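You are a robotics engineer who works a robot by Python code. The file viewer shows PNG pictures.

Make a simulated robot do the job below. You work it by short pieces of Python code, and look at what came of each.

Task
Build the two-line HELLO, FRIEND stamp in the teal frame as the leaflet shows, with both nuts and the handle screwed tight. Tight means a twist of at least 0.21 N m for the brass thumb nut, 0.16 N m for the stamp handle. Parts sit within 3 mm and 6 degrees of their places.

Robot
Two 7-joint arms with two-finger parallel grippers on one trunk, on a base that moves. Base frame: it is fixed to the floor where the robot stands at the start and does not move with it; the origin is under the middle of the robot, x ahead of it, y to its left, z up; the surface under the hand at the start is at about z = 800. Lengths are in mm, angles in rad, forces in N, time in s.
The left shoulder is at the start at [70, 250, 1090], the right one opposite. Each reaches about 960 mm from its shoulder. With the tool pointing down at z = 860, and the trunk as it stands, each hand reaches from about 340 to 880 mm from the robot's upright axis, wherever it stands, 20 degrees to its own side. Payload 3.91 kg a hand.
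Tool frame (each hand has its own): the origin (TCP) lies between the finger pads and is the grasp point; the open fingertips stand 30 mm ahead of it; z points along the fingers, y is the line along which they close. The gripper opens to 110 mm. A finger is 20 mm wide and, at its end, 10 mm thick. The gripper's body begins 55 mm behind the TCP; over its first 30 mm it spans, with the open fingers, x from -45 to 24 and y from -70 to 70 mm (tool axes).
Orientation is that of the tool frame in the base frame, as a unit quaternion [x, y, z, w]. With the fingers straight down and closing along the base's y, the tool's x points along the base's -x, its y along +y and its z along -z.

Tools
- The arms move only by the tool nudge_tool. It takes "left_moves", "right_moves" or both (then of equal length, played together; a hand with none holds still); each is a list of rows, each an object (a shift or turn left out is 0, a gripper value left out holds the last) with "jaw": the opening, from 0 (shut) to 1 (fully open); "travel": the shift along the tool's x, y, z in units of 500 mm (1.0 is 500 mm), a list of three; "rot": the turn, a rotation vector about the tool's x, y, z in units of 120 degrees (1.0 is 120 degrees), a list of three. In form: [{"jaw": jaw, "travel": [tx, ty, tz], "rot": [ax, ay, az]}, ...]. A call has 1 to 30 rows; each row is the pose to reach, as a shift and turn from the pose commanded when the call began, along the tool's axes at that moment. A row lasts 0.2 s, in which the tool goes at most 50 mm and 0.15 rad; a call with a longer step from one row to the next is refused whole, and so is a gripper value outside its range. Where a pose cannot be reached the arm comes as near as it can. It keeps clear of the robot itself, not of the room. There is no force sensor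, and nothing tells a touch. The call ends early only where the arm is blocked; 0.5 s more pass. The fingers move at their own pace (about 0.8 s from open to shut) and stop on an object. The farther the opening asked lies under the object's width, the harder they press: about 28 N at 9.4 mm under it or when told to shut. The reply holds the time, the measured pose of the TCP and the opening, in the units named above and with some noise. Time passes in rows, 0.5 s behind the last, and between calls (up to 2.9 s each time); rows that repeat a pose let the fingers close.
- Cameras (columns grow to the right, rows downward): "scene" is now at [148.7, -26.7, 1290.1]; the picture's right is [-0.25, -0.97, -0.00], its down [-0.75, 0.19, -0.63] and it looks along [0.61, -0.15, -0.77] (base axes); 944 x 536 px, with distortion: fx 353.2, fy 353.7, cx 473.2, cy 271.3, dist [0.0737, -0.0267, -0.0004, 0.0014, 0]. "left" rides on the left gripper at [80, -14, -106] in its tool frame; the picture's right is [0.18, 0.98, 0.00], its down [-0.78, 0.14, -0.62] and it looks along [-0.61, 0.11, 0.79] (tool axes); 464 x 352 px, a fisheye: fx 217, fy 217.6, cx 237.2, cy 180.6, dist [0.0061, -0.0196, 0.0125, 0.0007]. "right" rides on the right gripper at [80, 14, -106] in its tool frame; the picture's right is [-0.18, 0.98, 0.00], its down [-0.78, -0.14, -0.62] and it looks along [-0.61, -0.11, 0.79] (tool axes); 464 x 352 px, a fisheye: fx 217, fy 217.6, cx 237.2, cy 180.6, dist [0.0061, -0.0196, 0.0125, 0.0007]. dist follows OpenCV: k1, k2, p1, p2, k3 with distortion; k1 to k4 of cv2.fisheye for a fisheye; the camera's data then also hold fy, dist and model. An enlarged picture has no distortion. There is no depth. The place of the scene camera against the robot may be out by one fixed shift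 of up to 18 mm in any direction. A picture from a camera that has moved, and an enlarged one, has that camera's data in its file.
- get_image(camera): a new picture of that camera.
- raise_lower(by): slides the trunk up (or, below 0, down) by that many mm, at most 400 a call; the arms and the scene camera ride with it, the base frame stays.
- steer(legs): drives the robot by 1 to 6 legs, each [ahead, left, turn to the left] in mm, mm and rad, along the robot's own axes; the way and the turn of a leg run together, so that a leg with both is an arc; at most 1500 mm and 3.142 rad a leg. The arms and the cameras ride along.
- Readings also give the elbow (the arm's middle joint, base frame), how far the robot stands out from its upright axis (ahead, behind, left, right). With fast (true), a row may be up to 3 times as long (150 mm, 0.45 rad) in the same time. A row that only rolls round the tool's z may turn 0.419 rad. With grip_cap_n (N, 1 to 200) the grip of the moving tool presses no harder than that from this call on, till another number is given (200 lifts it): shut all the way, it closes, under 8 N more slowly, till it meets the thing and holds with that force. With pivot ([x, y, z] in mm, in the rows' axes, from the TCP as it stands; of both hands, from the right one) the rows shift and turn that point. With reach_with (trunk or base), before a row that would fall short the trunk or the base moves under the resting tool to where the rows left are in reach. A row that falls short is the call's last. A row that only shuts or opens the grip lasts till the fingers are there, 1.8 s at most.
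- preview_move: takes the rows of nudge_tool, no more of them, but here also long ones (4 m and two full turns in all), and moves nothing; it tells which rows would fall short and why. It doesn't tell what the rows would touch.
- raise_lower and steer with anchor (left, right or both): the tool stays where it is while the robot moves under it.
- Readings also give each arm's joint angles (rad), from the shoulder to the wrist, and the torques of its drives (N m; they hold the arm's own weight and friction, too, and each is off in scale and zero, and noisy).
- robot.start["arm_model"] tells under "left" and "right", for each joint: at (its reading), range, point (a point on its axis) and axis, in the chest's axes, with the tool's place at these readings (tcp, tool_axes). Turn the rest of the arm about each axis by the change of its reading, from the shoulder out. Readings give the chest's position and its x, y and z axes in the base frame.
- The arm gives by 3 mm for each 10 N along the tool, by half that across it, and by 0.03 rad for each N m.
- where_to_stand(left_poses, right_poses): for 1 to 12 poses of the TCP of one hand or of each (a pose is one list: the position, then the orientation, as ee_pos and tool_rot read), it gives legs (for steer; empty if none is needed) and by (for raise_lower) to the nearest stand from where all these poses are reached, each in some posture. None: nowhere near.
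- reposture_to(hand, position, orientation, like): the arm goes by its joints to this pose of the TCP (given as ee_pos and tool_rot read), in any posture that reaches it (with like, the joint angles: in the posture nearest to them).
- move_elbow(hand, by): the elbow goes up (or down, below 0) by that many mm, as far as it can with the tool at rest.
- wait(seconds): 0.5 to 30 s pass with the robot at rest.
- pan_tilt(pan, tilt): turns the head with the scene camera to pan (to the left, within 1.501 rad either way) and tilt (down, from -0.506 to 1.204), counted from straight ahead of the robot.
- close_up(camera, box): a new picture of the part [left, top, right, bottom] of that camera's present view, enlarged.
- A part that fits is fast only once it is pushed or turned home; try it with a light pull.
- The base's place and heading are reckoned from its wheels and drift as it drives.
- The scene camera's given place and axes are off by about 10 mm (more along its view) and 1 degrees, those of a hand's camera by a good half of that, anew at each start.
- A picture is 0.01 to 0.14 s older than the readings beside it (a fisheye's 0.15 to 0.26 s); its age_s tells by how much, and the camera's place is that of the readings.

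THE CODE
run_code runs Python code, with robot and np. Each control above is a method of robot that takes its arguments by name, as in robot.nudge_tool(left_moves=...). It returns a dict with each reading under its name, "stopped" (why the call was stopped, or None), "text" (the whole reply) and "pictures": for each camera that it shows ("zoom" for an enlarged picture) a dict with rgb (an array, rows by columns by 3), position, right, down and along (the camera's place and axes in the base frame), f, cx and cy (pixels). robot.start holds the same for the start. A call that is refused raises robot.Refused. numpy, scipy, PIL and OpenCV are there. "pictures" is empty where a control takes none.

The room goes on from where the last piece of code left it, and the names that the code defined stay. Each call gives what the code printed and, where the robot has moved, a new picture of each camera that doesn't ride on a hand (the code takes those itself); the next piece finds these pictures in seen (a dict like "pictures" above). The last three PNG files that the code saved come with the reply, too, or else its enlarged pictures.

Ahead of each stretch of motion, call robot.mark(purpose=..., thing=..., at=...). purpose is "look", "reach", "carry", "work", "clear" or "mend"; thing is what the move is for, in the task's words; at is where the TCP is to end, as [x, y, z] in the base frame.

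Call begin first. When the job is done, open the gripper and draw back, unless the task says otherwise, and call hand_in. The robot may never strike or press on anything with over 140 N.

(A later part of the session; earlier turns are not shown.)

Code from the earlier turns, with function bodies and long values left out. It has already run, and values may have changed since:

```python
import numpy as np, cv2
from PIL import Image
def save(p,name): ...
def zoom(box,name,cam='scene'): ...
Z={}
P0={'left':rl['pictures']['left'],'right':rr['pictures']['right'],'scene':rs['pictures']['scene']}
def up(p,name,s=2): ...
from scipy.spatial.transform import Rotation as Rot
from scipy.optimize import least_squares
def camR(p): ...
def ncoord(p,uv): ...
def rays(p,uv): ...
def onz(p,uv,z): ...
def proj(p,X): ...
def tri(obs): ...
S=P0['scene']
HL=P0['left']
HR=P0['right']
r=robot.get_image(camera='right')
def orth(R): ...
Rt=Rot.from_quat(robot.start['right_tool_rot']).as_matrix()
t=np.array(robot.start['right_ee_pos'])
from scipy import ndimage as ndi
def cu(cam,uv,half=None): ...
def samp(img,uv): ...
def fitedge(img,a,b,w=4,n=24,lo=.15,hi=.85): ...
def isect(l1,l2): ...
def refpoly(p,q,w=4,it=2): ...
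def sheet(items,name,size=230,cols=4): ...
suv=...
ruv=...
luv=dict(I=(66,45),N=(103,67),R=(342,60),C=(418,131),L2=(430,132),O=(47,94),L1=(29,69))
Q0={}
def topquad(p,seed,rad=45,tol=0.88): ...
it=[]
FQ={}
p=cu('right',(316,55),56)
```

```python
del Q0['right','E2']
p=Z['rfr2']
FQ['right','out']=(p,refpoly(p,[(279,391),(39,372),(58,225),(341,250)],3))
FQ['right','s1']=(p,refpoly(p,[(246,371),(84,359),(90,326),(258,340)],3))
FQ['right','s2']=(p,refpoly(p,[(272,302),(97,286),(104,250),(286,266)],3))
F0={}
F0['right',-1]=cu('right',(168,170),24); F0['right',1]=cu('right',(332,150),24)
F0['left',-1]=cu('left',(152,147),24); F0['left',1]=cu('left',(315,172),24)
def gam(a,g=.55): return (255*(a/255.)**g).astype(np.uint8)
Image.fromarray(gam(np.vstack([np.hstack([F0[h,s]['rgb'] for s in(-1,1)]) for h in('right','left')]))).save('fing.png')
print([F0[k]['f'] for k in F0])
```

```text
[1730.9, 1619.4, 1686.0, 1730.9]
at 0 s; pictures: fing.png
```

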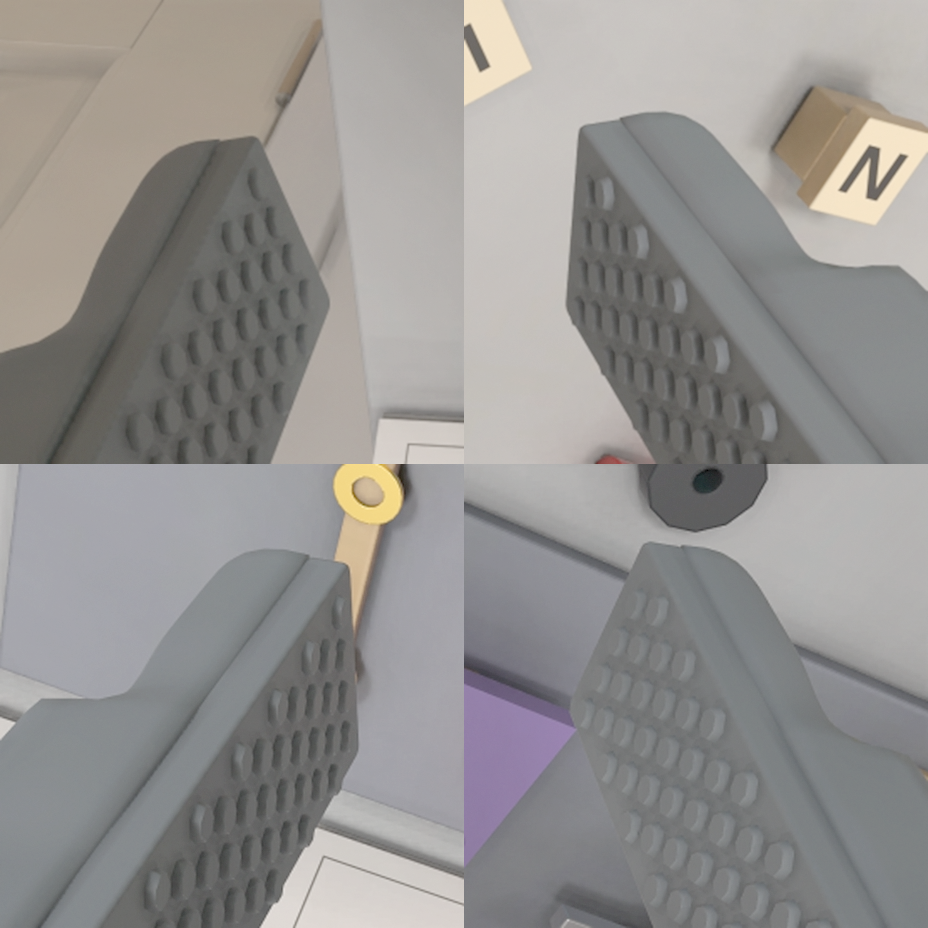

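```python
def mk(r,a):
    r=np.array(r,float);a=np.array(a,float);a/=np.linalg.norm(a); r-=a*(r@a); r/=np.linalg.norm(r); return np.c_[r,np.cross(a,r),a]
RTC={'right':mk([-.178,.984,0],[-.607,-.1095,.787]),'left':mk([.178,.984,0],[-.607,.1095,.787])}
PTC={'right':np.array([80,14.3,-106.]),'left':np.array([80,-14.3,-106.])}
def toolpose(p,h):
    R=camR(p)@RTC[h].T; return np.array(p['position'])-R@PTC[h],R
def rv(v): return cv2.Rodrigues(np.array(v,float))[0]
def Rz(a): c,s=np.cos(a),np.sin(a); return np.array([[c,-s,0],[s,c,0],[0,0,1]])
class BA:
    def __init__(s): s.v={};s.pr={};s.obs=[];s.fixed=set()
    def add(s,k,val,sig=None):
        s.v[k]=np.array(val,float).ravel()
        if sig is not None: s.pr[k]=(s.v[k].copy(),np.ones(len(s.v[k]))*sig)
    def pose(s,v,cam,view,o,R,tool=False):
        d=v['cam_'+cam]
        if tool: return PTC[cam]+RTC[cam]@d[:3],RTC[cam]@rv(d[3:]/1000)
        if view is not None:
            e=v[view]; E=rv(e[3:]/1000)
            if cam!='scene':
                t=o-R@RTC[cam].T@PTC[cam]; o=t+E@(o-t)
            o=o+e[:3]; R=E@R
        return o+R@d[:3],R@rv(d[3:]/1000)
    def see(s,cam,view,p,uv,fn,sig=.5,tag='',tool=False):
        if view is not None and view not in s.v: s.add(view,np.zeros(6),[.5]*3+[1.5]*3)
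        s.obs.append(dict(cam=cam,view=view,o=np.array(p['position']),R=camR(p),n=ncoord(p,uv),fn=fn,sig=sig,tag=tag,tool=tool))
    def r1(s,v,ob):
        o,R=s.pose(v,ob['cam'],ob['view'],ob['o'],ob['R'],ob['tool']); c=(np.atleast_2d(ob['fn'](v))-o)@R
        return (c/np.linalg.norm(c,axis=1,keepdims=True)-ob['n'])*1000
    def solve(s,show=True):
        ks=[k for k in s.v if k not in s.fixed]; ix=np.cumsum([0]+[len(s.v[k]) for k in ks]); sl={k:slice(ix[i],ix[i+1]) for i,k in enumerate(ks)}
        class T(dict):
            def __getitem__(t,k): t.used.add(k); return dict.__getitem__(t,k)
        v={k:x.copy() for k,x in s.v.items()}; deps=[]
        for ob in s.obs:
            t=T(v); t.used=set(); s.r1(t,ob); deps.append([k for k in t.used if k in sl])
        for it in range(30):
            Hm=np.eye(ix[-1])*1e-8; g=np.zeros(ix[-1])
            for ob,dp in zip(s.obs,deps):
                r=s.r1(v,ob)/ob['sig']; w=np.repeat(1/np.sqrt(1+(r**2).sum(1)/9),3) if it>3 else np.ones(r.size); r=r.ravel(); J=[];I=[]
                for k in dp:
                    for j in range(len(v[k])):
                        v[k][j]+=1e-4; J.append(((s.r1(v,ob)/ob['sig']).ravel()-r)/1e-4); v[k][j]-=1e-4; I.append(sl[k].start+j)
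                if not I: continue
                J=np.array(J)*w; Hm[np.ix_(I,I)]+=J@J.T; g[I]+=J@(r*w)
            for k,(m,sg) in s.pr.items():
                if k in sl: I=np.arange(sl[k].start,sl[k].stop); Hm[I,I]+=1/sg**2; g[I]+=(v[k]-m)/sg**2
            dx=-np.linalg.solve(Hm,g)
            for k in ks: v[k]+=dx[sl[k]]
            if it>4 and abs(dx).max()<5e-3: break
        s.v=v; C=np.sqrt(np.diag(np.linalg.inv(Hm))); s.sd={k:C[sl[k]] for k in ks}
        if show: print(' '.join('%s:%.1f'%(ob['tag'],np.sqrt((s.r1(v,ob)**2).sum(1).mean())) for ob in s.obs[-(show if show is not True else 200):]))
    def show(s,ks):
        for k in ks: print(k,s.v[k],'+-',s.sd.get(k))
    def cal(s,p,cam,view=None,tool=False):
        o,R=s.pose(s.v,cam,view,np.array(p['position']),camR(p),tool); q=dict(p); q.update(position=o,right=R[:,0],down=R[:,1],along=R[:,2]); return q
B=BA()
B.add('cam_scene',np.zeros(6),[10,10,12,17,17,17]); B.add('cam_left',np.zeros(6),[4,4,6,9,9,9]); B.add('cam_right',np.zeros(6),[4,4,6,9,9,9])
B.add('blk',[20,26,830],[3,3,30]); B.add('pad',[10,0.7],[.5,.4]); B.add('fdim',[180,82,121,21,39],10); B.add('frame',[370,-430,825,-13.],[50,50,50,20])
SG=np.array([[-1,1],[1,1],[1,-1],[-1,-1.]])
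def blkpts(v,k):
    x,y,a=v['b_'+k]; w,l,z=v['blk']
    return np.c_[SG[:,1]*l/2,-SG[:,0]*w/2,np.zeros(4)]@Rz(np.radians(a)).T+[x,y,z]
def fr2w(v,P):   # frame coords: (u to the right along the lines, w toward the top line, h above the top face)
    x,y,z,a=v['frame']; P=np.atleast_2d(P); return np.c_[P[:,1],-P[:,0],P[:,2]]@Rz(np.radians(a)).T+[x,y,z]
def frpts(v,k):
    L,W,sl,sw,pi=v['fdim']
    P=SG*[L/2,W/2] if k=='out' else SG*[sl/2,sw/2]+[0,pi/2 if k=='s1' else -pi/2]
    return fr2w(v,np.c_[P,np.zeros(4)])
def order(p,q,X):
    u=proj(p,X); u=u-u.mean(0); qq=q-q.mean(0); best=None
    for d in(1,-1):
        for r in range(4):
            i=(np.arange(4)*d+r)%4; e=((qq[i]-u)**2).sum()
            if best is None or e<best[0]: best=(e,i)
    return q[best[1]]
for k in suv:
    p,q=Q0['scene',k]; X=onz(p,q,830); e1=(X[1]-X[0]+X[2]-X[3])/2; e2=(X[2]-X[1]+X[3]-X[0])/2
    e=e1 if np.linalg.norm(e1)>np.linalg.norm(e2) else e2
    B.add('b_'+k,[*X.mean(0)[:2],np.degrees(np.arctan2(e[1],e[0]))])
    print(k,B.v['b_'+k],np.linalg.norm(e1).round(1),np.linalg.norm(e2).round(1))
V0={'scene':None,'left':'v_l0','right':'v_r0'}
for (cam,k),(p,q) in Q0.items():
    B.see(cam,V0[cam],p,order(p,q,blkpts(B.v,k)),lambda v,k=k:blkpts(v,k),.4 if cam=='scene' else .6,cam[0]+k)
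for (cam,k),(p,q) in FQ.items():
    B.see(cam,V0[cam],p,order(p,q,frpts(B.v,k)),lambda v,k=k:frpts(v,k),.4 if cam=='scene' else 1,cam[0]+k)
FC={('right',-1):[(256,134),(331,304)],('right',1):[(117,125),(102,312)],('left',-1):[(349,98),(359,289)],('left',1):[(184,76),(104,251)]}
for (h,sg),uv in FC.items():
    B.see(h,None,F0[h,sg],uv,lambda v,sg=sg:np.array([[x*v['pad'][0],sg*(55+v['pad'][1]),30] for x in(1,-1)]),1.5,h[0]+'fing',tool=True)
B.solve(); B.show(B.v)
```

```text
H [ 486.253 -637.613  100.719] 25.6 18.6
L1 [ 524.672 -585.492  112.693] 25.5 18.5
O [ 586.79  -525.641  133.841] 25.2 18.8
E1 [ 629.909 -544.013   83.894] 25.3 18.6
I [ 483.082 -452.473   24.028] 18.9 24.7
A [ 445.444 -520.93   -12.556] 18.9 24.9
N [ 530.927 -355.348  -24.635] 18.5 24.9
F [ 337.033 -605.436  100.479] 25.6 18.6
D [ 405.23  -229.171   -3.815] 18.5 24.7
E2 [ 356.952 -220.204  -19.267] 18.5 24.7
R [449.723  60.895 149.009] 24.5 18.2
C [ 515.351  312.731 -170.583] 24.2 18.0
L2 [508.497 360.429 113.668] 18.1 24.2
P [792.339 333.211 127.208] 24.2 18.1
sH:0.1 sL1:0.1 sO:0.3 sE1:0.1 sI:0.1 sA:0.1 sN:0.1 sF:0.1 sD:0.1 sE2:0.1 sR:0.1 sC:0.1 sL2:0.0 sP:0.1 rH:0.1 rL1:0.1 rO:0.2 rE1:0.2 rI:0.2 rA:0.1 rN:0.1 rF:0.2 rD:0.2 lI:0.2 lN:0.1 lR:0.2 lC:0.1 lO:0.2 sout:0.7 ss1:0.1 ss2:0.1 rout:2.7 rs1:0.8 rs2:0.6 rfing:0.7 rfing:0.8 lfing:0.5 lfing:1.5
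cam_scene [-6.913 -5.335 30.83   1.596 -7.708 11.51 ] +- [1.053 0.835 1.296 0.942 1.565 1.205]
cam_left [ 1.644  0.745 -3.345 -5.589 -9.9   -5.867] +- [0.373 0.507 1.15  2.915 1.977 1.514]
cam_right [-4.439 -2.17   0.895  4.071 -8.134 -5.835] +- [0.431 0.398 1.119 2.233 2.339 1.548]
blk [ 17.745  23.721 826.638] +- [0.068 0.078 1.417]
pad [9.927 0.783] +- [0.123 0.38 ]
fdim [168.093  76.326 110.595  18.783  38.98 ] +- [0.427 0.311 0.275 0.166 0.181]
frame [ 380.959 -403.361  827.027  -14.114] +- [0.77  0.48  1.387 0.107]
b_H [ 494.041 -602.303  100.083] +- [0.918 0.803 0.411]
b_L1 [ 531.339 -553.811  112.343] +- [0.93  0.711 0.417]
b_O [ 591.545 -498.189  134.003] +- [0.978 0.657 0.386]
b_E1 [ 632.7   -515.879   82.834] +- [1.066 0.711 0.497]
b_I [ 493.226 -428.278   23.304] +- [0.835 0.499 0.346]
b_A [ 456.422 -492.438  -12.871] +- [0.824 0.57  0.376]
b_N [ 540.449 -336.616  -24.791] +- [0.874 0.456 0.342]
b_F [ 352.125 -570.689  100.219] +- [0.841 0.713 0.356]
b_D [ 421.017 -215.708   -4.185] +- [0.802 0.495 0.386]
b_E2 [ 374.629 -206.85   -19.54 ] +- [0.787 0.519 0.437]
b_R [467.306  63.35  148.804] +- [1.017 0.906 0.342]
b_C [ 534.491  309.455 -170.582] +- [1.343 1.634 0.484]
b_L2 [528.453 356.48  112.878] +- [1.406 1.778 0.663]
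b_P [807.017 329.566 126.625] +- [1.919 1.914 0.907]
v_r0 [-0.114 -0.029 -0.246 -0.516  0.187  0.59 ] +- [0.471 0.496 0.442 1.435 1.475 1.358]
v_l0 [ 0.066  0.021  0.279 -0.203 -0.26  -0.095] +- [0.47  0.496 0.442 1.432 1.476 1.364]
at 0 s; pictures: none, as the robot has not moved
```

```python
def crop(p,c,h,s=4):
    M=np.array([[s,0,-s*(c[0]-h)],[0,s,-s*(c[1]-h)]],float); im=cv2.warpAffine(p['rgb'],M,(int(2*h*s),)*2,flags=cv2.INTER_CUBIC)
    q=dict(p); q.update(rgb=im,f=p['f']*s,cx=(p['cx']-(c[0]-h))*s,cy=(p['cy']-(c[1]-h))*s); return q
CR={}
for k,off in(('F',(-40,20)),('L2',(20,20)),('I',(-20,20)),('R',(10,15))):
    p,q=Q0['scene',k]; CR[k]=crop(p,q.mean(0)+off,116,2)
Image.fromarray(gam(np.vstack([np.hstack([CR['F']['rgb'],CR['L2']['rgb']]),np.hstack([CR['I']['rgb'],CR['R']['rgb']])]),.7)).save('blk.png')
```

```text
at 0 s; pictures: blk.png
```

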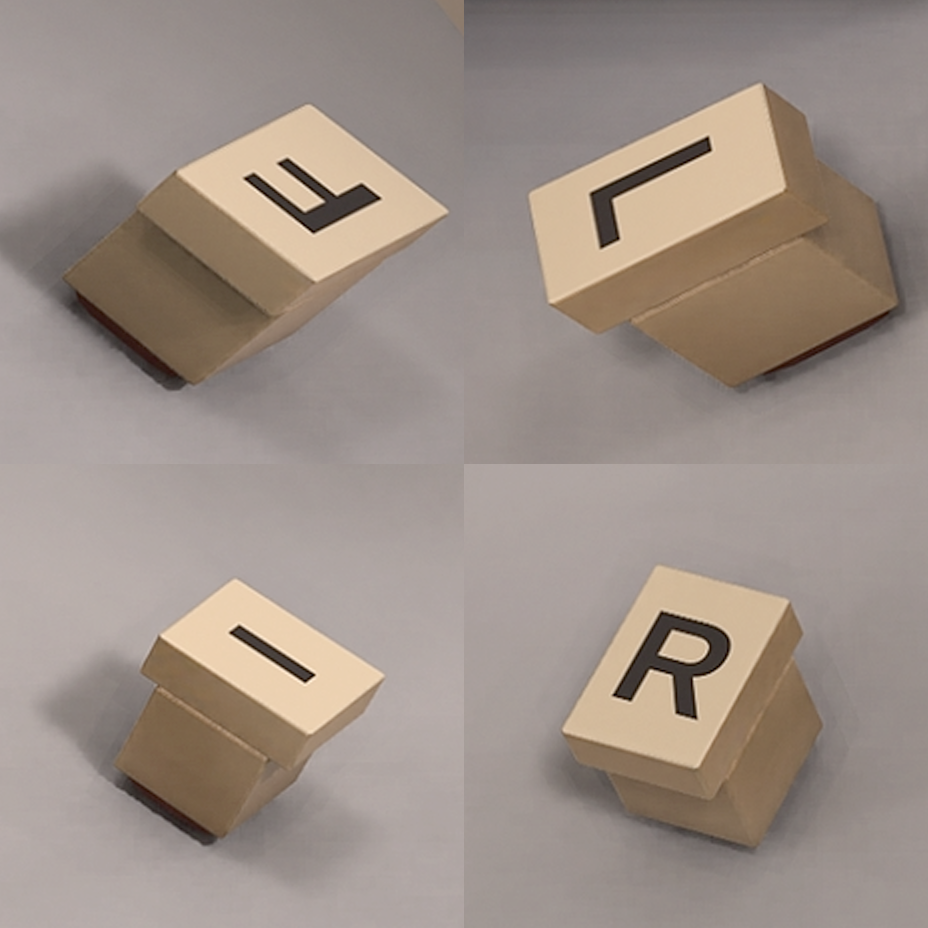

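```python
def b2w(v,k,P):
    x,y,a=v['b_'+k]; return np.atleast_2d(P)@Rz(np.radians(a)).T+[x,y,v['blk'][2]]
def zfit(p,uv,xy):
    o,d=rays(p,uv); d=d[0]; t=((np.array(xy)-o[:2])@d[:2])/(d[:2]@d[:2]); X=o+t*d; return X[2],np.linalg.norm(X[:2]-xy)
def onplane(p,uv,P0_,n):
    o,d=rays(p,uv); t=((P0_-o)@n)/(d@n); return o+d*t[:,None]
# side faces of L2 and I (flush with the head)
for k,pts in(('L2',[(550-464,305),(596-464,335),(829-464,221),(786-464,190),(632-464,320),(735-464,386),(897-464,305),(804-464,234)]),('I',[(160,638-464),(140,670-464),(304,765-464),(313,738-464),(159,688-464),(114,765-464),(225,837-464),(267,759-464)])):
    p=B.cal(CR[k],'scene'); x,y,a=B.v['b_'+k]; R=Rz(np.radians(a)); c=np.array([x,y,B.v['blk'][2]]); n=R[:,1]*np.sign(R[:,1]@(p['position']-c))
    print(k,(onplane(p,pts,c+n*B.v['blk'][0]/2,n)-c)@R)
sc=lambda k:B.cal(Z[k],'scene'); hl=B.cal(HL,'left','v_l0'); hr=B.cal(HR,'right','v_r0')
print('washer far',tri([(sc('c'),(762,149)),(hl,(309/2,100/2)),(hr,(774/2,245/2))]))
print('washer near',tri([(sc('c'),(804,218)),(hl,(310/2,54/2)),(hr,(776/2,208/2))]))
print('nut',tri([(sc('c'),(644,120)),(hl,(358/2,129/2)),(hr,(811/2,265/2))]))
rf=B.cal(Z['rfr2'],'right','v_r0')
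print('stud R',tri([(sc('f'),(811,175)),(rf,(74,309))]),'stud L',tri([(sc('f'),(243,180)),(rf,(308,328))]))
print('nut2',tri([(sc('c'),(104,179)),(hl,(626/2,211/2))]))
print('spacer2',tri([(sc('c'),(124,113)),(hl,(599/2,245/2))]))
print('spacer1',tri([(sc('c'),(709,211)),(hl,(354/2,67/2))]))
print('handle',tri([(sc('e'),(749,388)),(hl,(680/2,258/2))]))
print('pstud',tri([(sc('c'),(384,154)),(hl,(500/2,155/2))]))
Sc=B.cal(S,'scene')
for uv in [(100,378),(470,374),(888,368),(748,186),(536,188)]: print(onz(Sc,uv,799))
print('leaflet top',onz(Sc,(545,12),1050))
```

```text
L2 [[ 11.851   8.872  -0.141]
 [ 11.861   8.872  -7.343]
 [-11.752   8.872  -7.402]
 [-11.762   8.872  -0.137]
 [  8.494   8.872  -7.715]
 [  8.326   8.872 -24.335]
 [ -8.677   8.872 -24.336]
 [ -9.112   8.872  -7.504]]
I [[ 11.484   8.872  -0.179]
 [ 11.797   8.872  -6.934]
 [-13.181   8.872  -4.916]
 [-12.392   8.872  -0.106]
 [  8.39    8.872  -7.746]
 [  8.713   8.872 -24.163]
 [ -9.115   8.872 -23.66 ]
 [ -8.667   8.872  -7.646]]
washer far (array([ 512.82 , -242.522,  807.616]), [0.5, 0.3, 0.4])
washer near (array([ 472.287, -245.438,  807.096]), [0.9, 0.2, 0.8])
nut (array([ 533.4  , -193.381,  819.764]), [0.2, 0.4, 0.5])
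stud R (array([ 363.643, -472.299,  848.28 ]), [0.3, 0.3]) stud L (array([ 398.41 , -334.347,  849.014]), [0.0, 0.0])
nut2 (array([561.909,  40.711, 820.381]), [0.1, 0.1])
spacer2 (array([600.86 ,  28.722, 816.514]), [0.8, 0.8])
spacer1 (array([ 482.13 , -204.283,  814.837]), [0.6, 0.6])
handle (array([584.774,  97.564, 841.943]), [0.9, 0.9])
pstud (array([537.632, -77.267, 828.255]), [0.0, 0.0])
[500.602 419.195 799.   ]
[372.195 -65.473 799.   ]
[ 244.718 -604.277  799.   ]
[ 619.15  -706.052  799.   ]
[ 734.264 -300.484  799.   ]
leaflet top [ 913.102 -350.166 1050.   ]
at 0 s; pictures: none, as the robot has not moved
```

```python
def Rtool(psi):
    a=np.radians(psi); y=np.array([np.cos(a),np.sin(a),0]); z=np.array([0,0,-1.]); return np.c_[np.cross(y,z),y,z]
def pose7(p,psi): return [float(x) for x in p]+[float(x) for x in Rot.from_matrix(Rtool(psi)).as_quat()]
poses=[pose7([494,-602,850],100),pose7([633,-516,850],83),pose7([528,356,850],113),pose7([534,309,850],9),pose7([352,-571,850],100),pose7([375,-207,850],160),pose7([398,-334,860],76),pose7([364,-472,860],76),pose7([528,356,920],113)]
print(robot.where_to_stand(right_poses=poses)['text'])
print(robot.where_to_stand(right_poses=[poses[i] for i in (0,1,4,5,6,7)],left_poses=[poses[2],poses[3],pose7([400,-410,860],166),pose7([390,-445,860],166)])['text'])
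print(robot.where_to_stand(left_poses=[pose7([400,-410,860],166),pose7([390,-445,860],-14)])['text'])
p=cu('right',(215,215),45); save(p,'lf.png'); Z['rleaf']=p
```

```text
legs: [[75.0, 150.0, 0.0]]
by: 100.0
legs: [[0.0, -150.0, 0.0]]
by: 0.0
legs: [[0.0, -225.0, 0.0]]
by: 0.0
at 0 s; pictures: scene, lf.png
```

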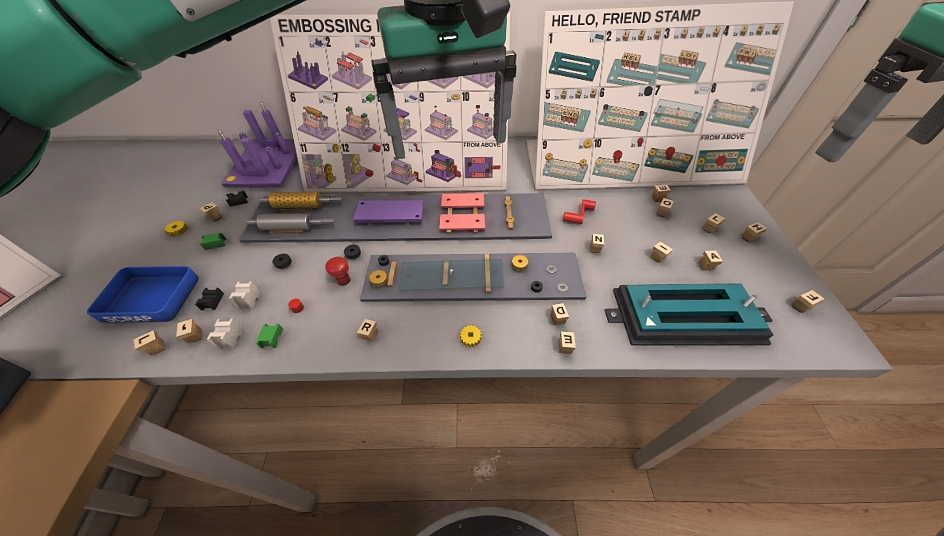

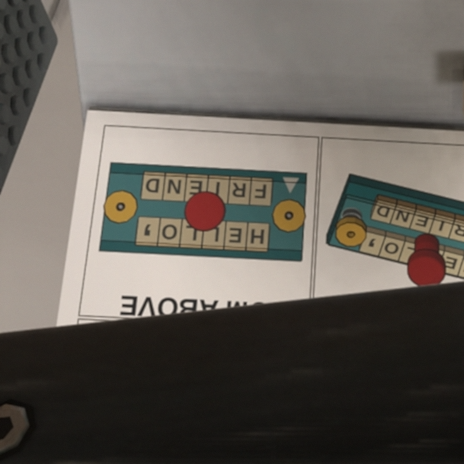

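```python
rl_=B.cal(Z['rleaf'],'right','v_r0')
pts=[tri([(sc('l6'),a),(rl_,b)]) for a,b in(((835,480),(88,110)),((807,451),(105,125)),((891,82),(78,316)))]
T0=Rz(np.radians(14.1))
for X,e in pts: print(X,e,T0@X)
for uv in [(85/2,262/2),(60/2,130/2),(160/2,55/2),(300/2,258/2)]: X=onz(hr,uv,0); print('floor',X,T0@X)
for uv in [(640,467),(312,508)]: X=onz(Sc,uv,0); print('leg',T0@X)
for uv in [(140,380),(50,530)]: X=onz(Sc,uv,800); print('wood table',T0@X)
# keep sharp scene pictures of the remaining parts from this stand
for k,uv in dict(handle=(338,270),nut2=(385,272),plateL=(430,274),plateR=(480,272),nut1=(545,275)).items(): Z['s_'+k]=cu('scene',uv)
save(Z['s_handle'],'a.png');save(Z['s_nut1'],'b.png');save(Z['s_plateL'],'c.png')
```

```text
[ 622.878 -700.94   804.436] [0.2, 0.2] [ 774.871 -528.08   804.436]
[ 628.174 -693.074  810.818] [0.0, 0.0] [ 778.091 -519.16   810.818]
[ 671.868 -704.939  884.443] [0.1, 0.1] [ 823.36  -520.024  884.443]
floor [  470.165 -2122.761     0.   ] [  973.137 -1944.267     0.   ]
floor [  -37.342 -1946.35      0.   ] [  437.943 -1896.808     0.   ]
floor [  -42.483 -1395.078     0.   ] [  298.658 -1363.397     0.   ]
floor [  734.354 -1151.061     0.   ] [ 992.645 -937.482    0.   ]
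leg [ 419.711 -484.514    0.   ]
leg [321.958 511.85    0.   ]
wood table [378.934 472.222 800.   ]
wood table [213.146 474.152 800.   ]
at 0 s; pictures: a.png, b.png, c.png
```

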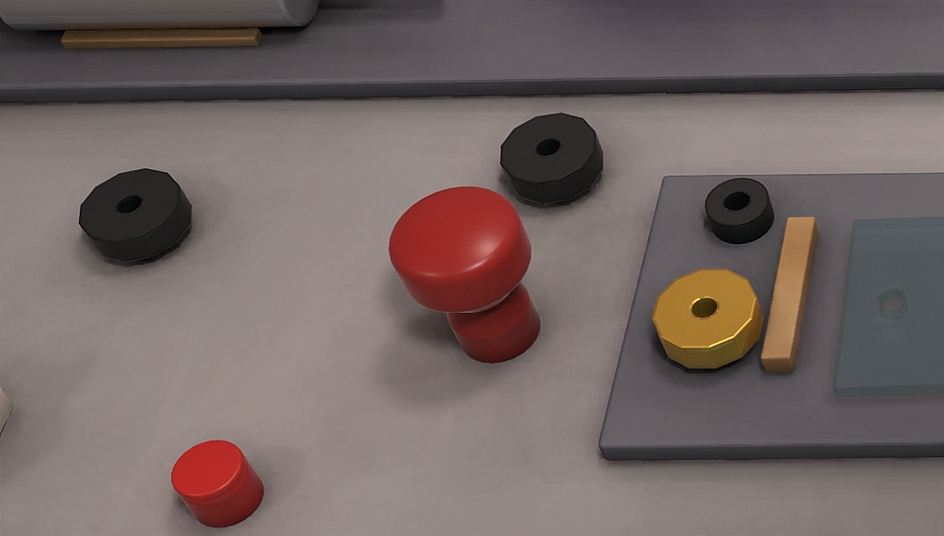

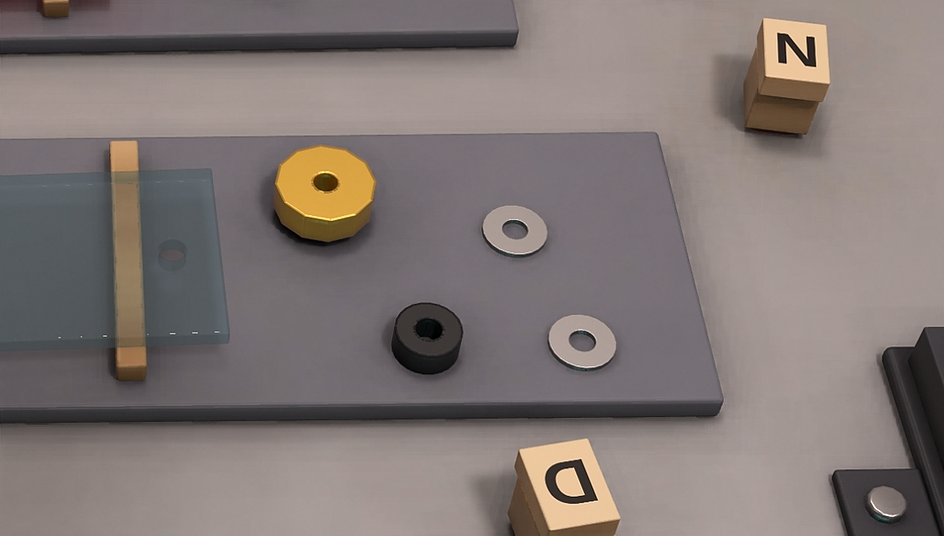

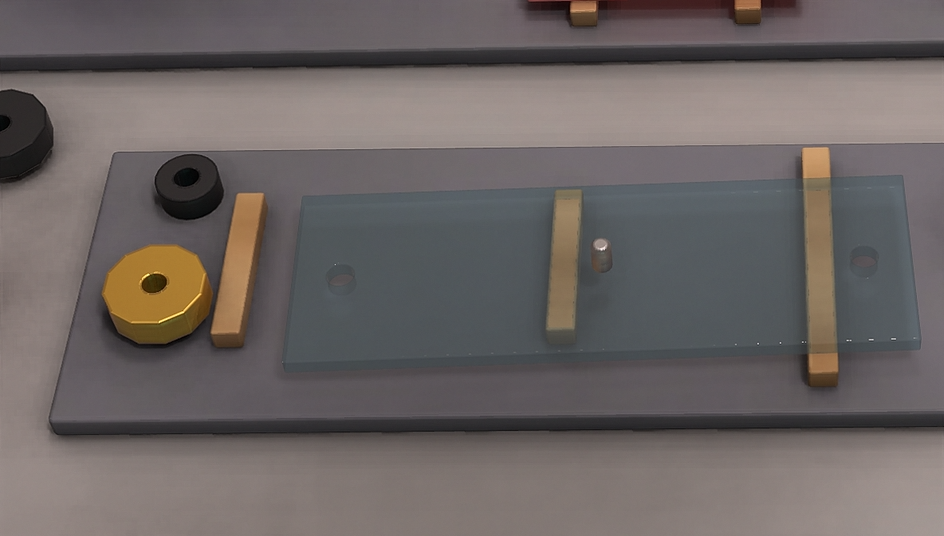

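```python
ST={}
def keep(r):
    ST.update({k:v for k,v in r.items() if k not in('pictures','text')}); return r
keep(robot.start)
robot.mark(purpose='reach',thing='letter H',at=[494,-602,850])
r=keep(robot.steer(legs=[[-24,-200,-0.246]])); print(r['text'])
```

```text
clock: 2.3
left_ee_pos: [467.5, -424.8, 1066.0]
left_tool_rot: [0.122, 0.993, 0.001, -0.001]
left_opening: 110.2
left_joint angles: [1.759, 0.068, -1.372, 1.405, -1.417, 1.808, -1.768]
left_joint torques: [18.16, -0.26, 7.19, -2.43, -0.05, 0.08, 0.29]
left_elbow: [462.9, -65.8, 1168.5]
right_ee_pos: [224.8, -815.9, 1067.3]
right_tool_rot: [0.122, 0.993, 0.001, 0.0]
right_opening: 110.0
right_joint angles: [0.257, 1.92, -0.061, 1.929, 1.96, -1.639, 0.314]
right_joint torques: [7.9, 19.18, 9.24, -4.32, 0.03, -0.04, 0.0]
right_elbow: [-148.3, -818.7, 1225.1]
trunk travel left (down, up): [-525.0, 415.0]
robot x, y, heading: [-50.0, -201.1, -0.246]
stands out: [602.0, 290.0, 326.0, 707.0]
chest position: [-45.7, -202.8, 1090.0]
chest axes: [[0.9702, -0.2425, -0.0033], [0.2425, 0.9702, 0.0017], [0.0028, -0.0025, 1.0]]
head pan, tilt: [-0.25, 0.881]
at 2 s; pictures: scene
```

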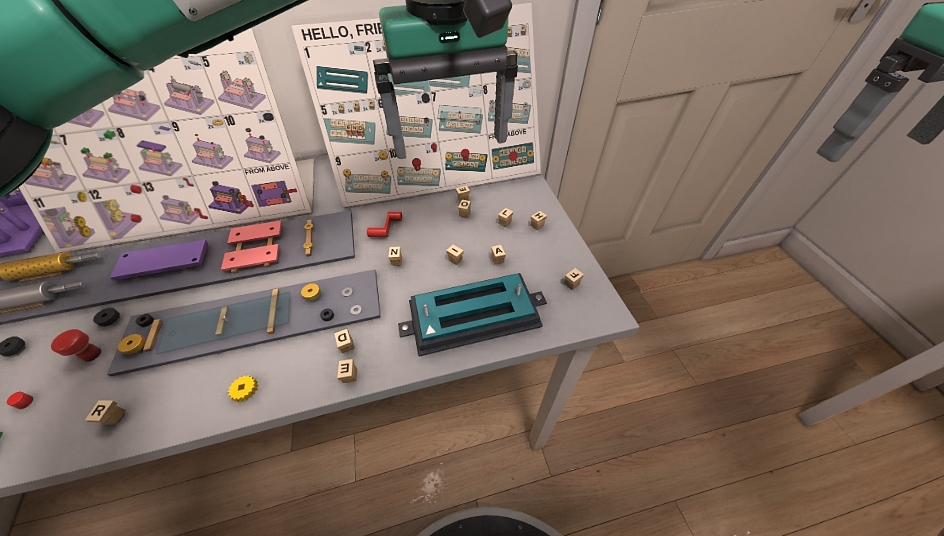

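```python
_pose=BA.pose
def pose2(s,v,cam,view,o,R,tool=False):
    if view in('v_s0','v_l0','v_r0') :
        e=v['odo']; E=Rz(e[2]/1000); o=E@o+[e[0],e[1],0]; R=E@R
    return _pose(s,v,cam,view,o,R,tool)
BA.pose=pose2
B.add('odo',[0,0,0],[10,10,20]); B.add('v_s0',np.zeros(6),[.5]*3+[1.5]*3)
for ob in B.obs:
    if ob['cam']=='scene': ob['view']='v_s0'
NV=[0]
class View:
    def __init__(s,cam):
        NV[0]+=1; s.cam=cam; s.id='v%d%s'%(NV[0],cam[0]); s.p=robot.get_image(camera=cam)['pictures'][cam]; B.add(s.id,np.zeros(6),[.5]*3+[1.5]*3); s.it=[]
    def c(s,p=None): return B.cal(s.p if p is None else p,s.cam,s.id)
    def zoom(s,X,pad=1.5,minh=None):
        u=np.atleast_2d(proj(s.c(),X)); c=(u.max(0)+u.min(0))/2; h=np.ptp(u,axis=0)/2*pad
        if s.cam=='scene': hh=int(max(44,h[1],h[0]*44/78)); return cu('scene',c,(int(hh*78/44),hh))
        return cu(s.cam,c,int(min(170,max(minh or 28,h.max()))))
    def block(s,k,add=True):
        X=blkpts(B.v,k); p=s.zoom(X,2); u=proj(s.c(p),X); q=topquad(p,u.mean(0),max(20,np.ptp(u,axis=0).min()*.45))
        if q is None: print('no',k); return
        q=order(s.c(p),q,X); d=q-u; sh=np.abs(d-d.mean(0)).max()/np.ptp(u,axis=0).max()
        s.it.append((k,p,q))
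        if sh>.1: print('odd shape',k,round(sh,2)); return
        if add: B.see(s.cam,s.id,p,q,lambda v,k=k:blkpts(v,k),.4 if s.cam=='scene' else .6,s.cam[0]+k)
        return p,q
    def frame(s,ks=('s1','s2'),w=5):
        for k in ks:
            X=frpts(B.v,k); p=s.zoom(X,1.3); q=refpoly(p,proj(s.c(p),X),w,3); s.it.append((k,p,q))
            B.see(s.cam,s.id,p,q,lambda v,k=k:frpts(v,k),.5 if s.cam=='scene' else 1,s.cam[0]+k)
    def sheet(s,name,cols=5,size=190): sheet(s.it,name,cols=cols,size=size)
n0=len(B.obs)
vs=View('scene'); 
for k in ['H','L1','O','I','A','N','F','D','E2','R']: vs.block(k)
B.solve(len(B.obs)-n0); B.show(['odo'])
vs.frame(); vs.sheet('q_s.png')
vl=View('left'); vr=View('right'); up(vl.p,'hl.png'); up(vr.p,'hr.png')
B.solve(2)
```

```text
sH:0.1 sL1:0.1 sO:0.1 sI:0.1 sA:0.1 sN:0.1 sF:0.1 sD:0.1 sE2:0.1 sR:0.1
odo [-1.227 -1.989  0.639] +- [1.178 1.063 2.147]
ss1:0.1 ss2:0.1
at 2 s; pictures: q_s.png, hl.png, hr.png
```

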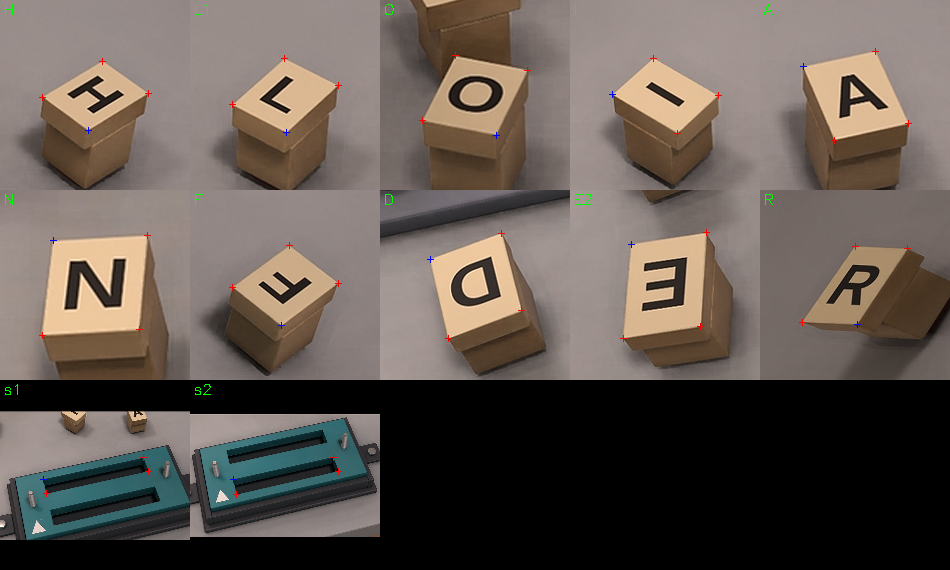

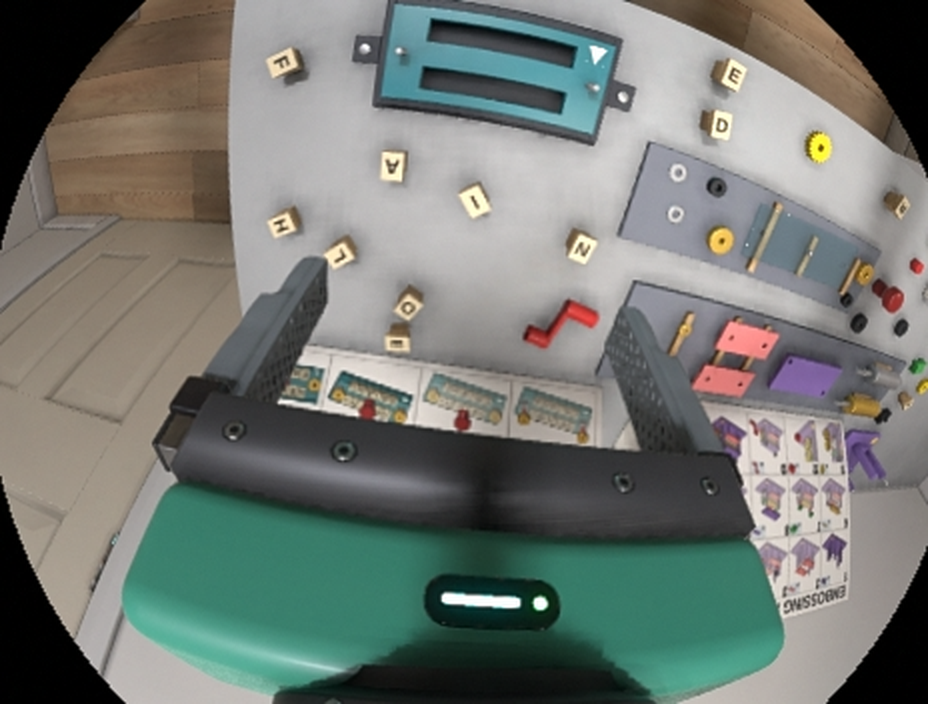

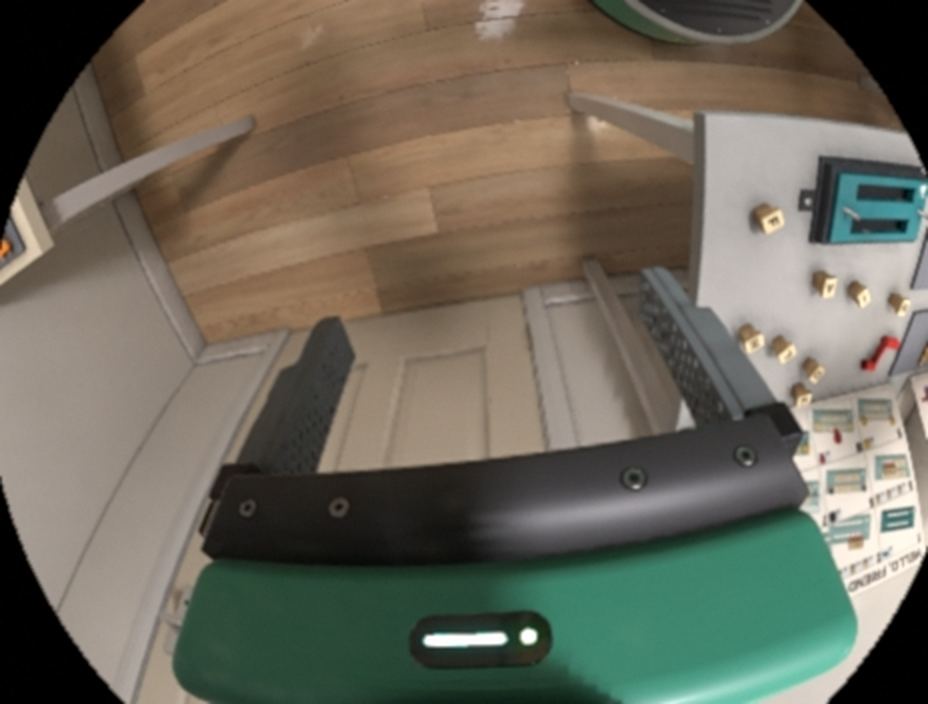

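```python
n0=len(B.obs)
for k in ['H','O','E1','I','A','N','F','D','E2']: vl.block(k)
vl.frame()
for k in ['H','L1','O','I','A','F']: vr.block(k)
B.solve(len(B.obs)-n0); vl.sheet('q_l.png'); vr.sheet('q_r.png')
B.show([k for k in B.v])
```

```text
odd shape O 0.22
lH:0.2 lO:0.2 lE1:0.2 lI:0.3 lA:0.2 lN:0.2 lF:0.2 lD:0.3 lE2:0.2 ls1:0.4 ls2:0.6 rH:2.6 rL1:2.9 rI:0.3 rA:0.3 rF:0.3
cam_scene [-8.639 -5.584 30.991  1.814 -7.65  12.134] +- [0.84  0.71  1.186 1.273 1.492 1.433]
cam_left [  1.791   0.263  -3.468  -8.695 -10.906  -4.527] +- [0.281 0.341 1.142 1.745 1.423 1.271]
cam_right [-4.387 -2.64   0.976  1.156 -8.495 -4.743] +- [0.295 0.308 1.116 1.585 1.513 1.245]
blk [ 17.73   23.744 826.382] +- [0.048 0.054 1.234]
pad [9.934 0.768] +- [0.123 0.38 ]
fdim [168.217  76.389 110.752  18.845  38.995] +- [0.362 0.288 0.197 0.12  0.131]
frame [ 381.802 -403.07   826.742  -14.067] +- [0.782 0.48  1.236 0.093]
b_H [ 495.092 -601.941  100.169] +- [0.864 0.471 0.282]
b_L1 [ 532.377 -553.462  112.428] +- [0.901 0.483 0.335]
b_O [ 592.623 -497.786  134.046] +- [0.964 0.531 0.283]
b_E1 [ 633.827 -515.455   82.809] +- [1.026 0.565 0.384]
b_I [ 494.203 -427.803   23.322] +- [0.862 0.49  0.242]
b_A [ 457.397 -492.056  -12.834] +- [0.82  0.448 0.248]
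b_N [ 541.333 -336.122  -24.77 ] +- [0.932 0.578 0.255]
b_F [ 353.037 -570.461  100.275] +- [0.748 0.426 0.238]
b_D [ 421.748 -215.21    -4.135] +- [0.896 0.666 0.265]
b_E2 [ 375.28  -206.392  -19.487] +- [0.875 0.674 0.274]
b_R [467.838  64.123 148.856] +- [1.158 1.042 0.305]
b_C [ 534.912  310.582 -170.495] +- [1.469 1.519 0.484]
b_L2 [528.823 357.609 112.913] +- [1.526 1.611 0.662]
b_P [807.699 330.913 126.678] +- [1.826 1.736 0.908]
v_r0 [-0.287  0.202 -0.332  0.03   1.912  0.154] +- [0.438 0.443 0.371 1.19  1.301 1.155]
v_l0 [ 0.337  0.354  0.352 -0.441 -0.097  0.098] +- [0.428 0.438 0.357 1.166 1.313 1.142]
odo [-0.393 -0.98   2.261] +- [0.729 0.73  1.091]
v_s0 [-0.051 -0.558  0.087 -0.201  0.232 -0.909] +- [0.442 0.443 0.412 1.094 1.126 1.182]
v1s [ 0.235  0.526 -0.119  0.226 -0.338  0.875] +- [0.445 0.44  0.412 1.089 1.131 1.183]
v2l [-0.543 -0.138 -0.023  0.535 -0.341 -0.784] +- [0.427 0.436 0.335 1.177 1.307 1.154]
v3r [ 0.308 -0.389  0.037 -0.832 -1.732  0.082] +- [0.445 0.444 0.451 1.225 1.286 1.158]
at 2 s; pictures: q_l.png, q_r.png
```

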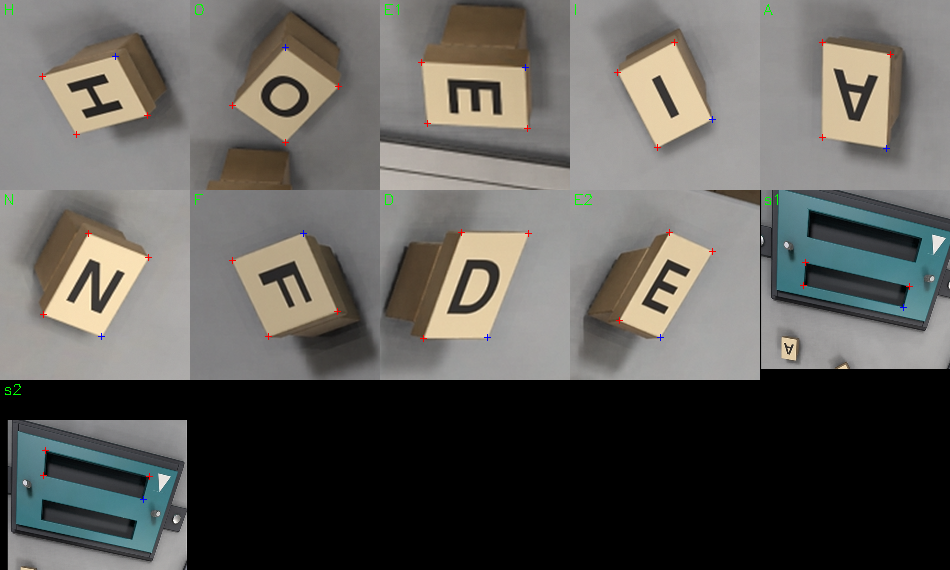

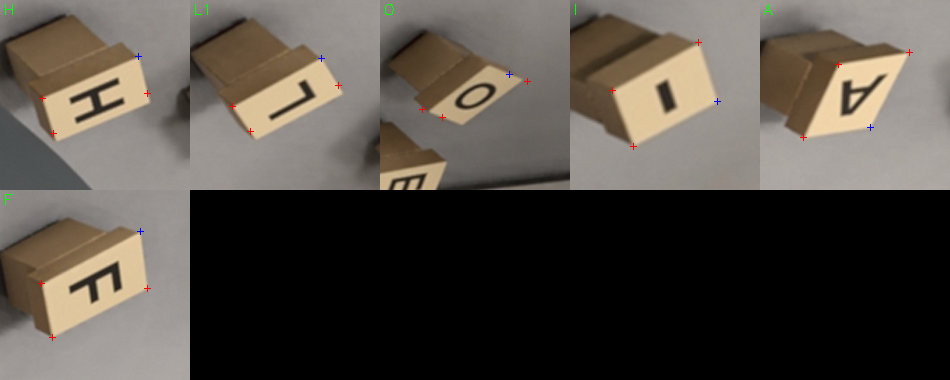

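```python
B.obs=[o for o in B.obs if not(o['view']==vr.id and o['tag'] in('rH','rL1'))]; B.solve(False)
CMD={}
for h,vv in(('left',vl),('right',vr)):
    t,R=toolpose(vv.p,h); CMD[h]=dict(p=(t+np.array(ST[h+'_ee_pos']))/2,psi=90+np.degrees(-0.2455),jaw=110.)
    print(h,t,ST[h+'_ee_pos'],Rot.from_matrix(R@Rtool(CMD[h]['psi']).T).as_rotvec()*1000)
def mkrow(h,p,psi,jaw=None):
    c=CMD[h]; R=Rtool(c['psi']); row={'travel':[float(x) for x in R.T@(np.array(p)-c['p'])/500],'rot':[0.,0.,float(-(psi-c['psi'])/120)]}
    if jaw is not None: row['jaw']=float(np.clip(jaw/110,0,1))
    return row
def prev(h,wps):
    rows=[]; last=(CMD[h]['p'],CMD[h]['psi'])
    for p,psi in wps:
        n=int(abs(psi-last[1])//100)+1
        for i in range(1,n+1): rows.append(mkrow(h,last[0]+(np.array(p)-last[0])*i/n,last[1]+(psi-last[1])*i/n))
        last=(np.array(p,float),psi)
    r=robot.preview_move(**{h+'_moves':rows}); print(r['text']); return r
def slot(row,i,pitch=18.3): return fr2w(B.v,[(i-2.5)*pitch,B.v['fdim'][4]/2*(1 if row==0 else -1),0])[0]
def bp(k,z): return [*B.v['b_'+k][:2],z]
r=prev('right',[(bp('H',850),100),([*slot(0,0)[:2],860],166),(bp('E1',850),83),([*slot(0,1)[:2],860],-14)])
r=prev('left',[(bp('L2',850),113),([*slot(0,3)[:2],860],166),(bp('C',850),369.5),([*slot(0,5)[:2],860],166)])
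print(r.keys())
```

```text
left [ 468.221 -424.86  1065.403] [467.5, -424.8, 1066.0] [3.248 3.456 2.074]
right [ 223.753 -816.23  1067.52 ] [224.8, -815.9, 1067.3] [2.721 3.918 1.295]
right hand would fall short: row 2, 3, 4 (row 2: the arm would meet the other arm; short by 180.0 mm and 0.82 rad; another posture of the arm reaches the last pose; with reach_with the robot looks for a place from which the rows are in reach)
every row is in reach
dict_keys(['stopped', 'text', 'every row is in reach', 'pictures'])
at 2 s; pictures: scene
```

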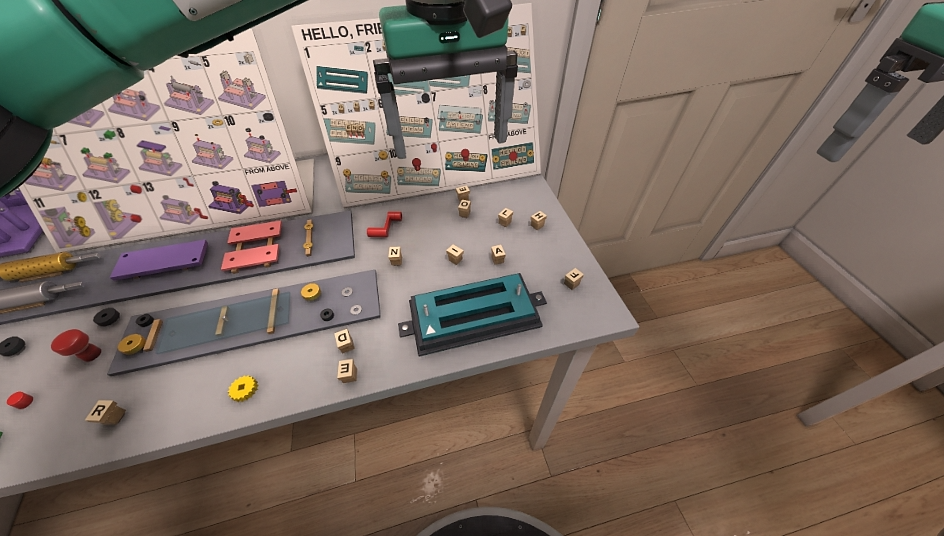

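```python
def traj(h,wps,sm=1.6):
    """wps: (p,psi,jaw,v) ; returns function of row-time and duration"""
    c=CMD[h]; P=[np.r_[c['p'],c['psi'],c['jaw']]]; T=[0.]
    for w in wps:
        p,psi,jaw,v=(list(w)+[None]*4)[:4]; l=P[-1]
        s=np.r_[l[:3] if p is None else p,l[3] if psi is None else psi,l[4] if jaw is None else jaw]
        dt=max(np.linalg.norm(s[:3]-l[:3])/(v or 47),abs(s[3]-l[3])/8.3,abs(s[4]-l[4])/27,1e-3)
        P.append(s);T.append(T[-1]+dt)
    P=np.array(P);T=np.array(T)
    def f(t):
        ts=t-np.linspace(0,sm,17); return np.array([np.interp(ts,T,P[:,i]).mean() for i in range(5)])
    return f,T[-1]+sm
LOG=[]
def go(sync=True,cap=None,dry=False,delay={},sm=1.6,**plans):
    tr={h:traj(h,w,sm) for h,w in plans.items()}; n=int(np.ceil(max(d+delay.get(h,0) for h,(f,d) in tr.items())-1e-6))
    SS={}
    for h,(f,d) in tr.items():
        dl=delay.get(h,0); k=d/(n-dl) if len(tr)==1 else min(1,d/np.ceil(d))
        SS[h]=[f(max(0,i-dl)*k) for i in range(1,n+1)]
    for a in range(0,n,30):
        kw={}
        for h in SS:
            jm=any(abs(s[4]-CMD[h]['jaw'])>1e-6 for s in SS[h][a:a+30])
            kw[h+'_moves']=[mkrow(h,s[:3],s[3],s[4] if jm else None) for s in SS[h][a:a+30]]
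        if dry: print(n,'rows',robot.preview_move(**kw)['text']); return
        if cap: kw['grip_cap_n']=cap
        r=keep(robot.nudge_tool(**kw)); LOG.append(r)
        for h in SS:
            s=SS[h][min(a+30,n)-1]; CMD[h]=dict(p=s[:3].copy(),psi=s[3],jaw=s[4])
        if r['stopped'] or 'short' in r['text']: print('!!',r['text']); raise RuntimeError('stopped')
    for h in SS: rep(h)
    return r
def meas(h):
    R=Rot.from_quat(ST[h+'_tool_rot']).as_matrix(); return np.array(ST[h+'_ee_pos']),R
def rep(h):
    p,R=meas(h); c=CMD[h]
    print(h,'t',ST['clock'],'pos',p,'err',(p-c['p']).round(1),'rot err mrad',(Rot.from_matrix(R@Rtool(c['psi']).T).as_rotvec()*1000).round(0),'open',ST[h+'_opening'],'q',ST[h+'_joint angles'])
plan=dict(left=[(bp('L2',905),113,40)],right=[(bp('H',895),100.2,40,26)])
go(dry=True,**plan)
robot.mark(purpose='reach',thing='letter H (left hand: letter L)',at=bp('H',850))
r=go(**plan); print(r['text']); print(r['pictures'].keys())
```

```text
19 rows every row is in reach
left t 7.7 pos [528.1 359.5 909. ] err [-0.8  1.8  4. ] rot err mrad [-0.  2. -1.] open 39.5 q [1.456, 1.665, -1.431, 1.637, -1.56, 1.595, -2.525]
right t 7.7 pos [ 494.4 -601.5  896.3] err [-0.6  0.4  1.3] rot err mrad [1. 6. 0.] open 40.0 q [-1.007, 2.543, 0.716, 1.649, 2.053, -1.079, 0.302]
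clock: 7.7
left_ee_pos: [528.1, 359.5, 909.0]
left_tool_rot: [-0.199, 0.98, 0.0, -0.001]
left_opening: 39.5
left_joint angles: [1.456, 1.665, -1.431, 1.637, -1.56, 1.595, -2.525]
left_joint torques: [5.69, 0.87, 7.55, -1.89, -0.03, 0.19, 0.32]
left_elbow: [160.4, 417.4, 1093.9]
right_ee_pos: [494.4, -601.5, 896.3]
right_tool_rot: [-0.089, 0.996, 0.001, -0.003]
right_opening: 40.0
right_joint angles: [-1.007, 2.543, 0.716, 1.649, 2.053, -1.079, 0.302]
right_joint torques: [24.06, 3.65, 8.2, -4.63, 0.06, -0.1, 0.05]
right_elbow: [192.8, -742.4, 1257.8]
left joints allow a turn about the tool's z of: [0.349, -5.411]
right joints allow a turn about the tool's z of: [2.618, -3.316]
trunk travel left (down, up): [-525.0, 415.0]
robot x, y, heading: [-50.0, -201.0, -0.246]
stands out: [684.0, 290.0, 741.0, 551.0]
chest position: [-44.5, -200.1, 1087.3]
chest axes: [[0.9702, -0.2424, -0.003], [0.2424, 0.9702, -0.0012], [0.0032, 0.0004, 1.0]]
head pan, tilt: [-0.25, 0.881]
dict_keys([])
at 8 s; pictures: scene
```

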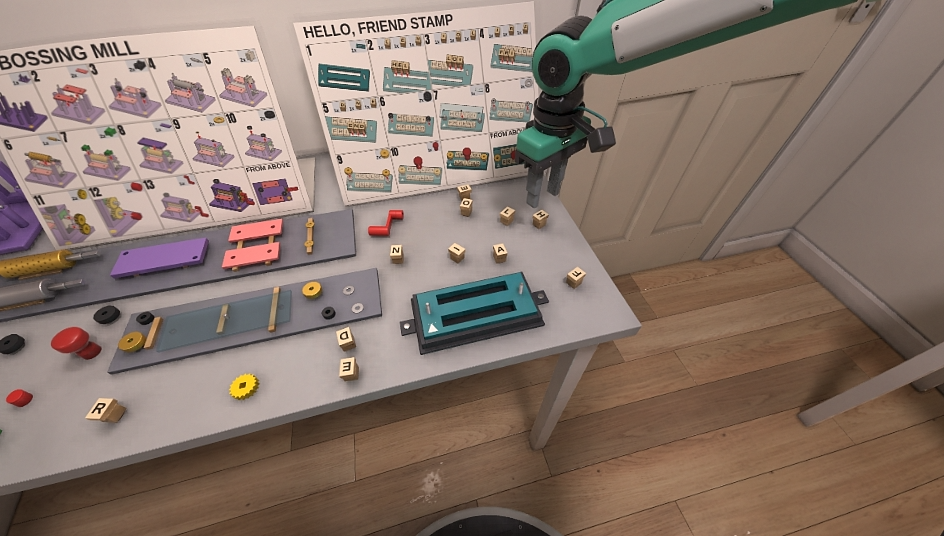

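```python
n0=len(B.obs)
vr=View('right'); vl=View('left'); up(vr.p,'hr.png'); up(vl.p,'hl.png')
r=prev('right',[(bp('H',850),100),([*slot(0,0)[:2],860],166)])
r=prev('right',[(bp('H',850),100),([*slot(0,0)[:2],860],166),(bp('E1',850),83),([*slot(0,1)[:2],860],-14)])
r=prev('right',[(bp('E2',850),160),([*slot(0,1)[:2],860],166)])
r=prev('right',[(bp('E2',850),-19.5),([*slot(0,1)[:2],860],166)])
```

```text
right hand would fall short: row 2 (row 2: joint 1, 2 at its end (1 is at the shoulder); short by 157.0 mm and 0.716 rad; another posture of the arm reaches the last pose; with reach_with the robot looks for a place from which the rows are in reach)
right hand would fall short: row 2, 3, 4 (row 2: joint 1, 2 at its end (1 is at the shoulder); short by 157.0 mm and 0.716 rad; another posture of the arm reaches the last pose; with reach_with the robot looks for a place from which the rows are in reach)
right hand would fall short: row 1, 2 (row 1: joint 1, 2 at its end (1 is at the shoulder); short by 302.0 mm and 0.75 rad; another posture of the arm reaches the last pose; with reach_with the robot looks for a place from which the rows are in reach)
right hand would fall short: row 1, 2, 3, 4 (row 1: joint 1, 2 at its end (1 is at the shoulder); short by 89.0 mm and 0.454 rad; another posture of the arm reaches the last pose; with reach_with the robot looks for a place from which the rows are in reach)
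at 8 s; pictures: scene, hr.png, hl.png
```

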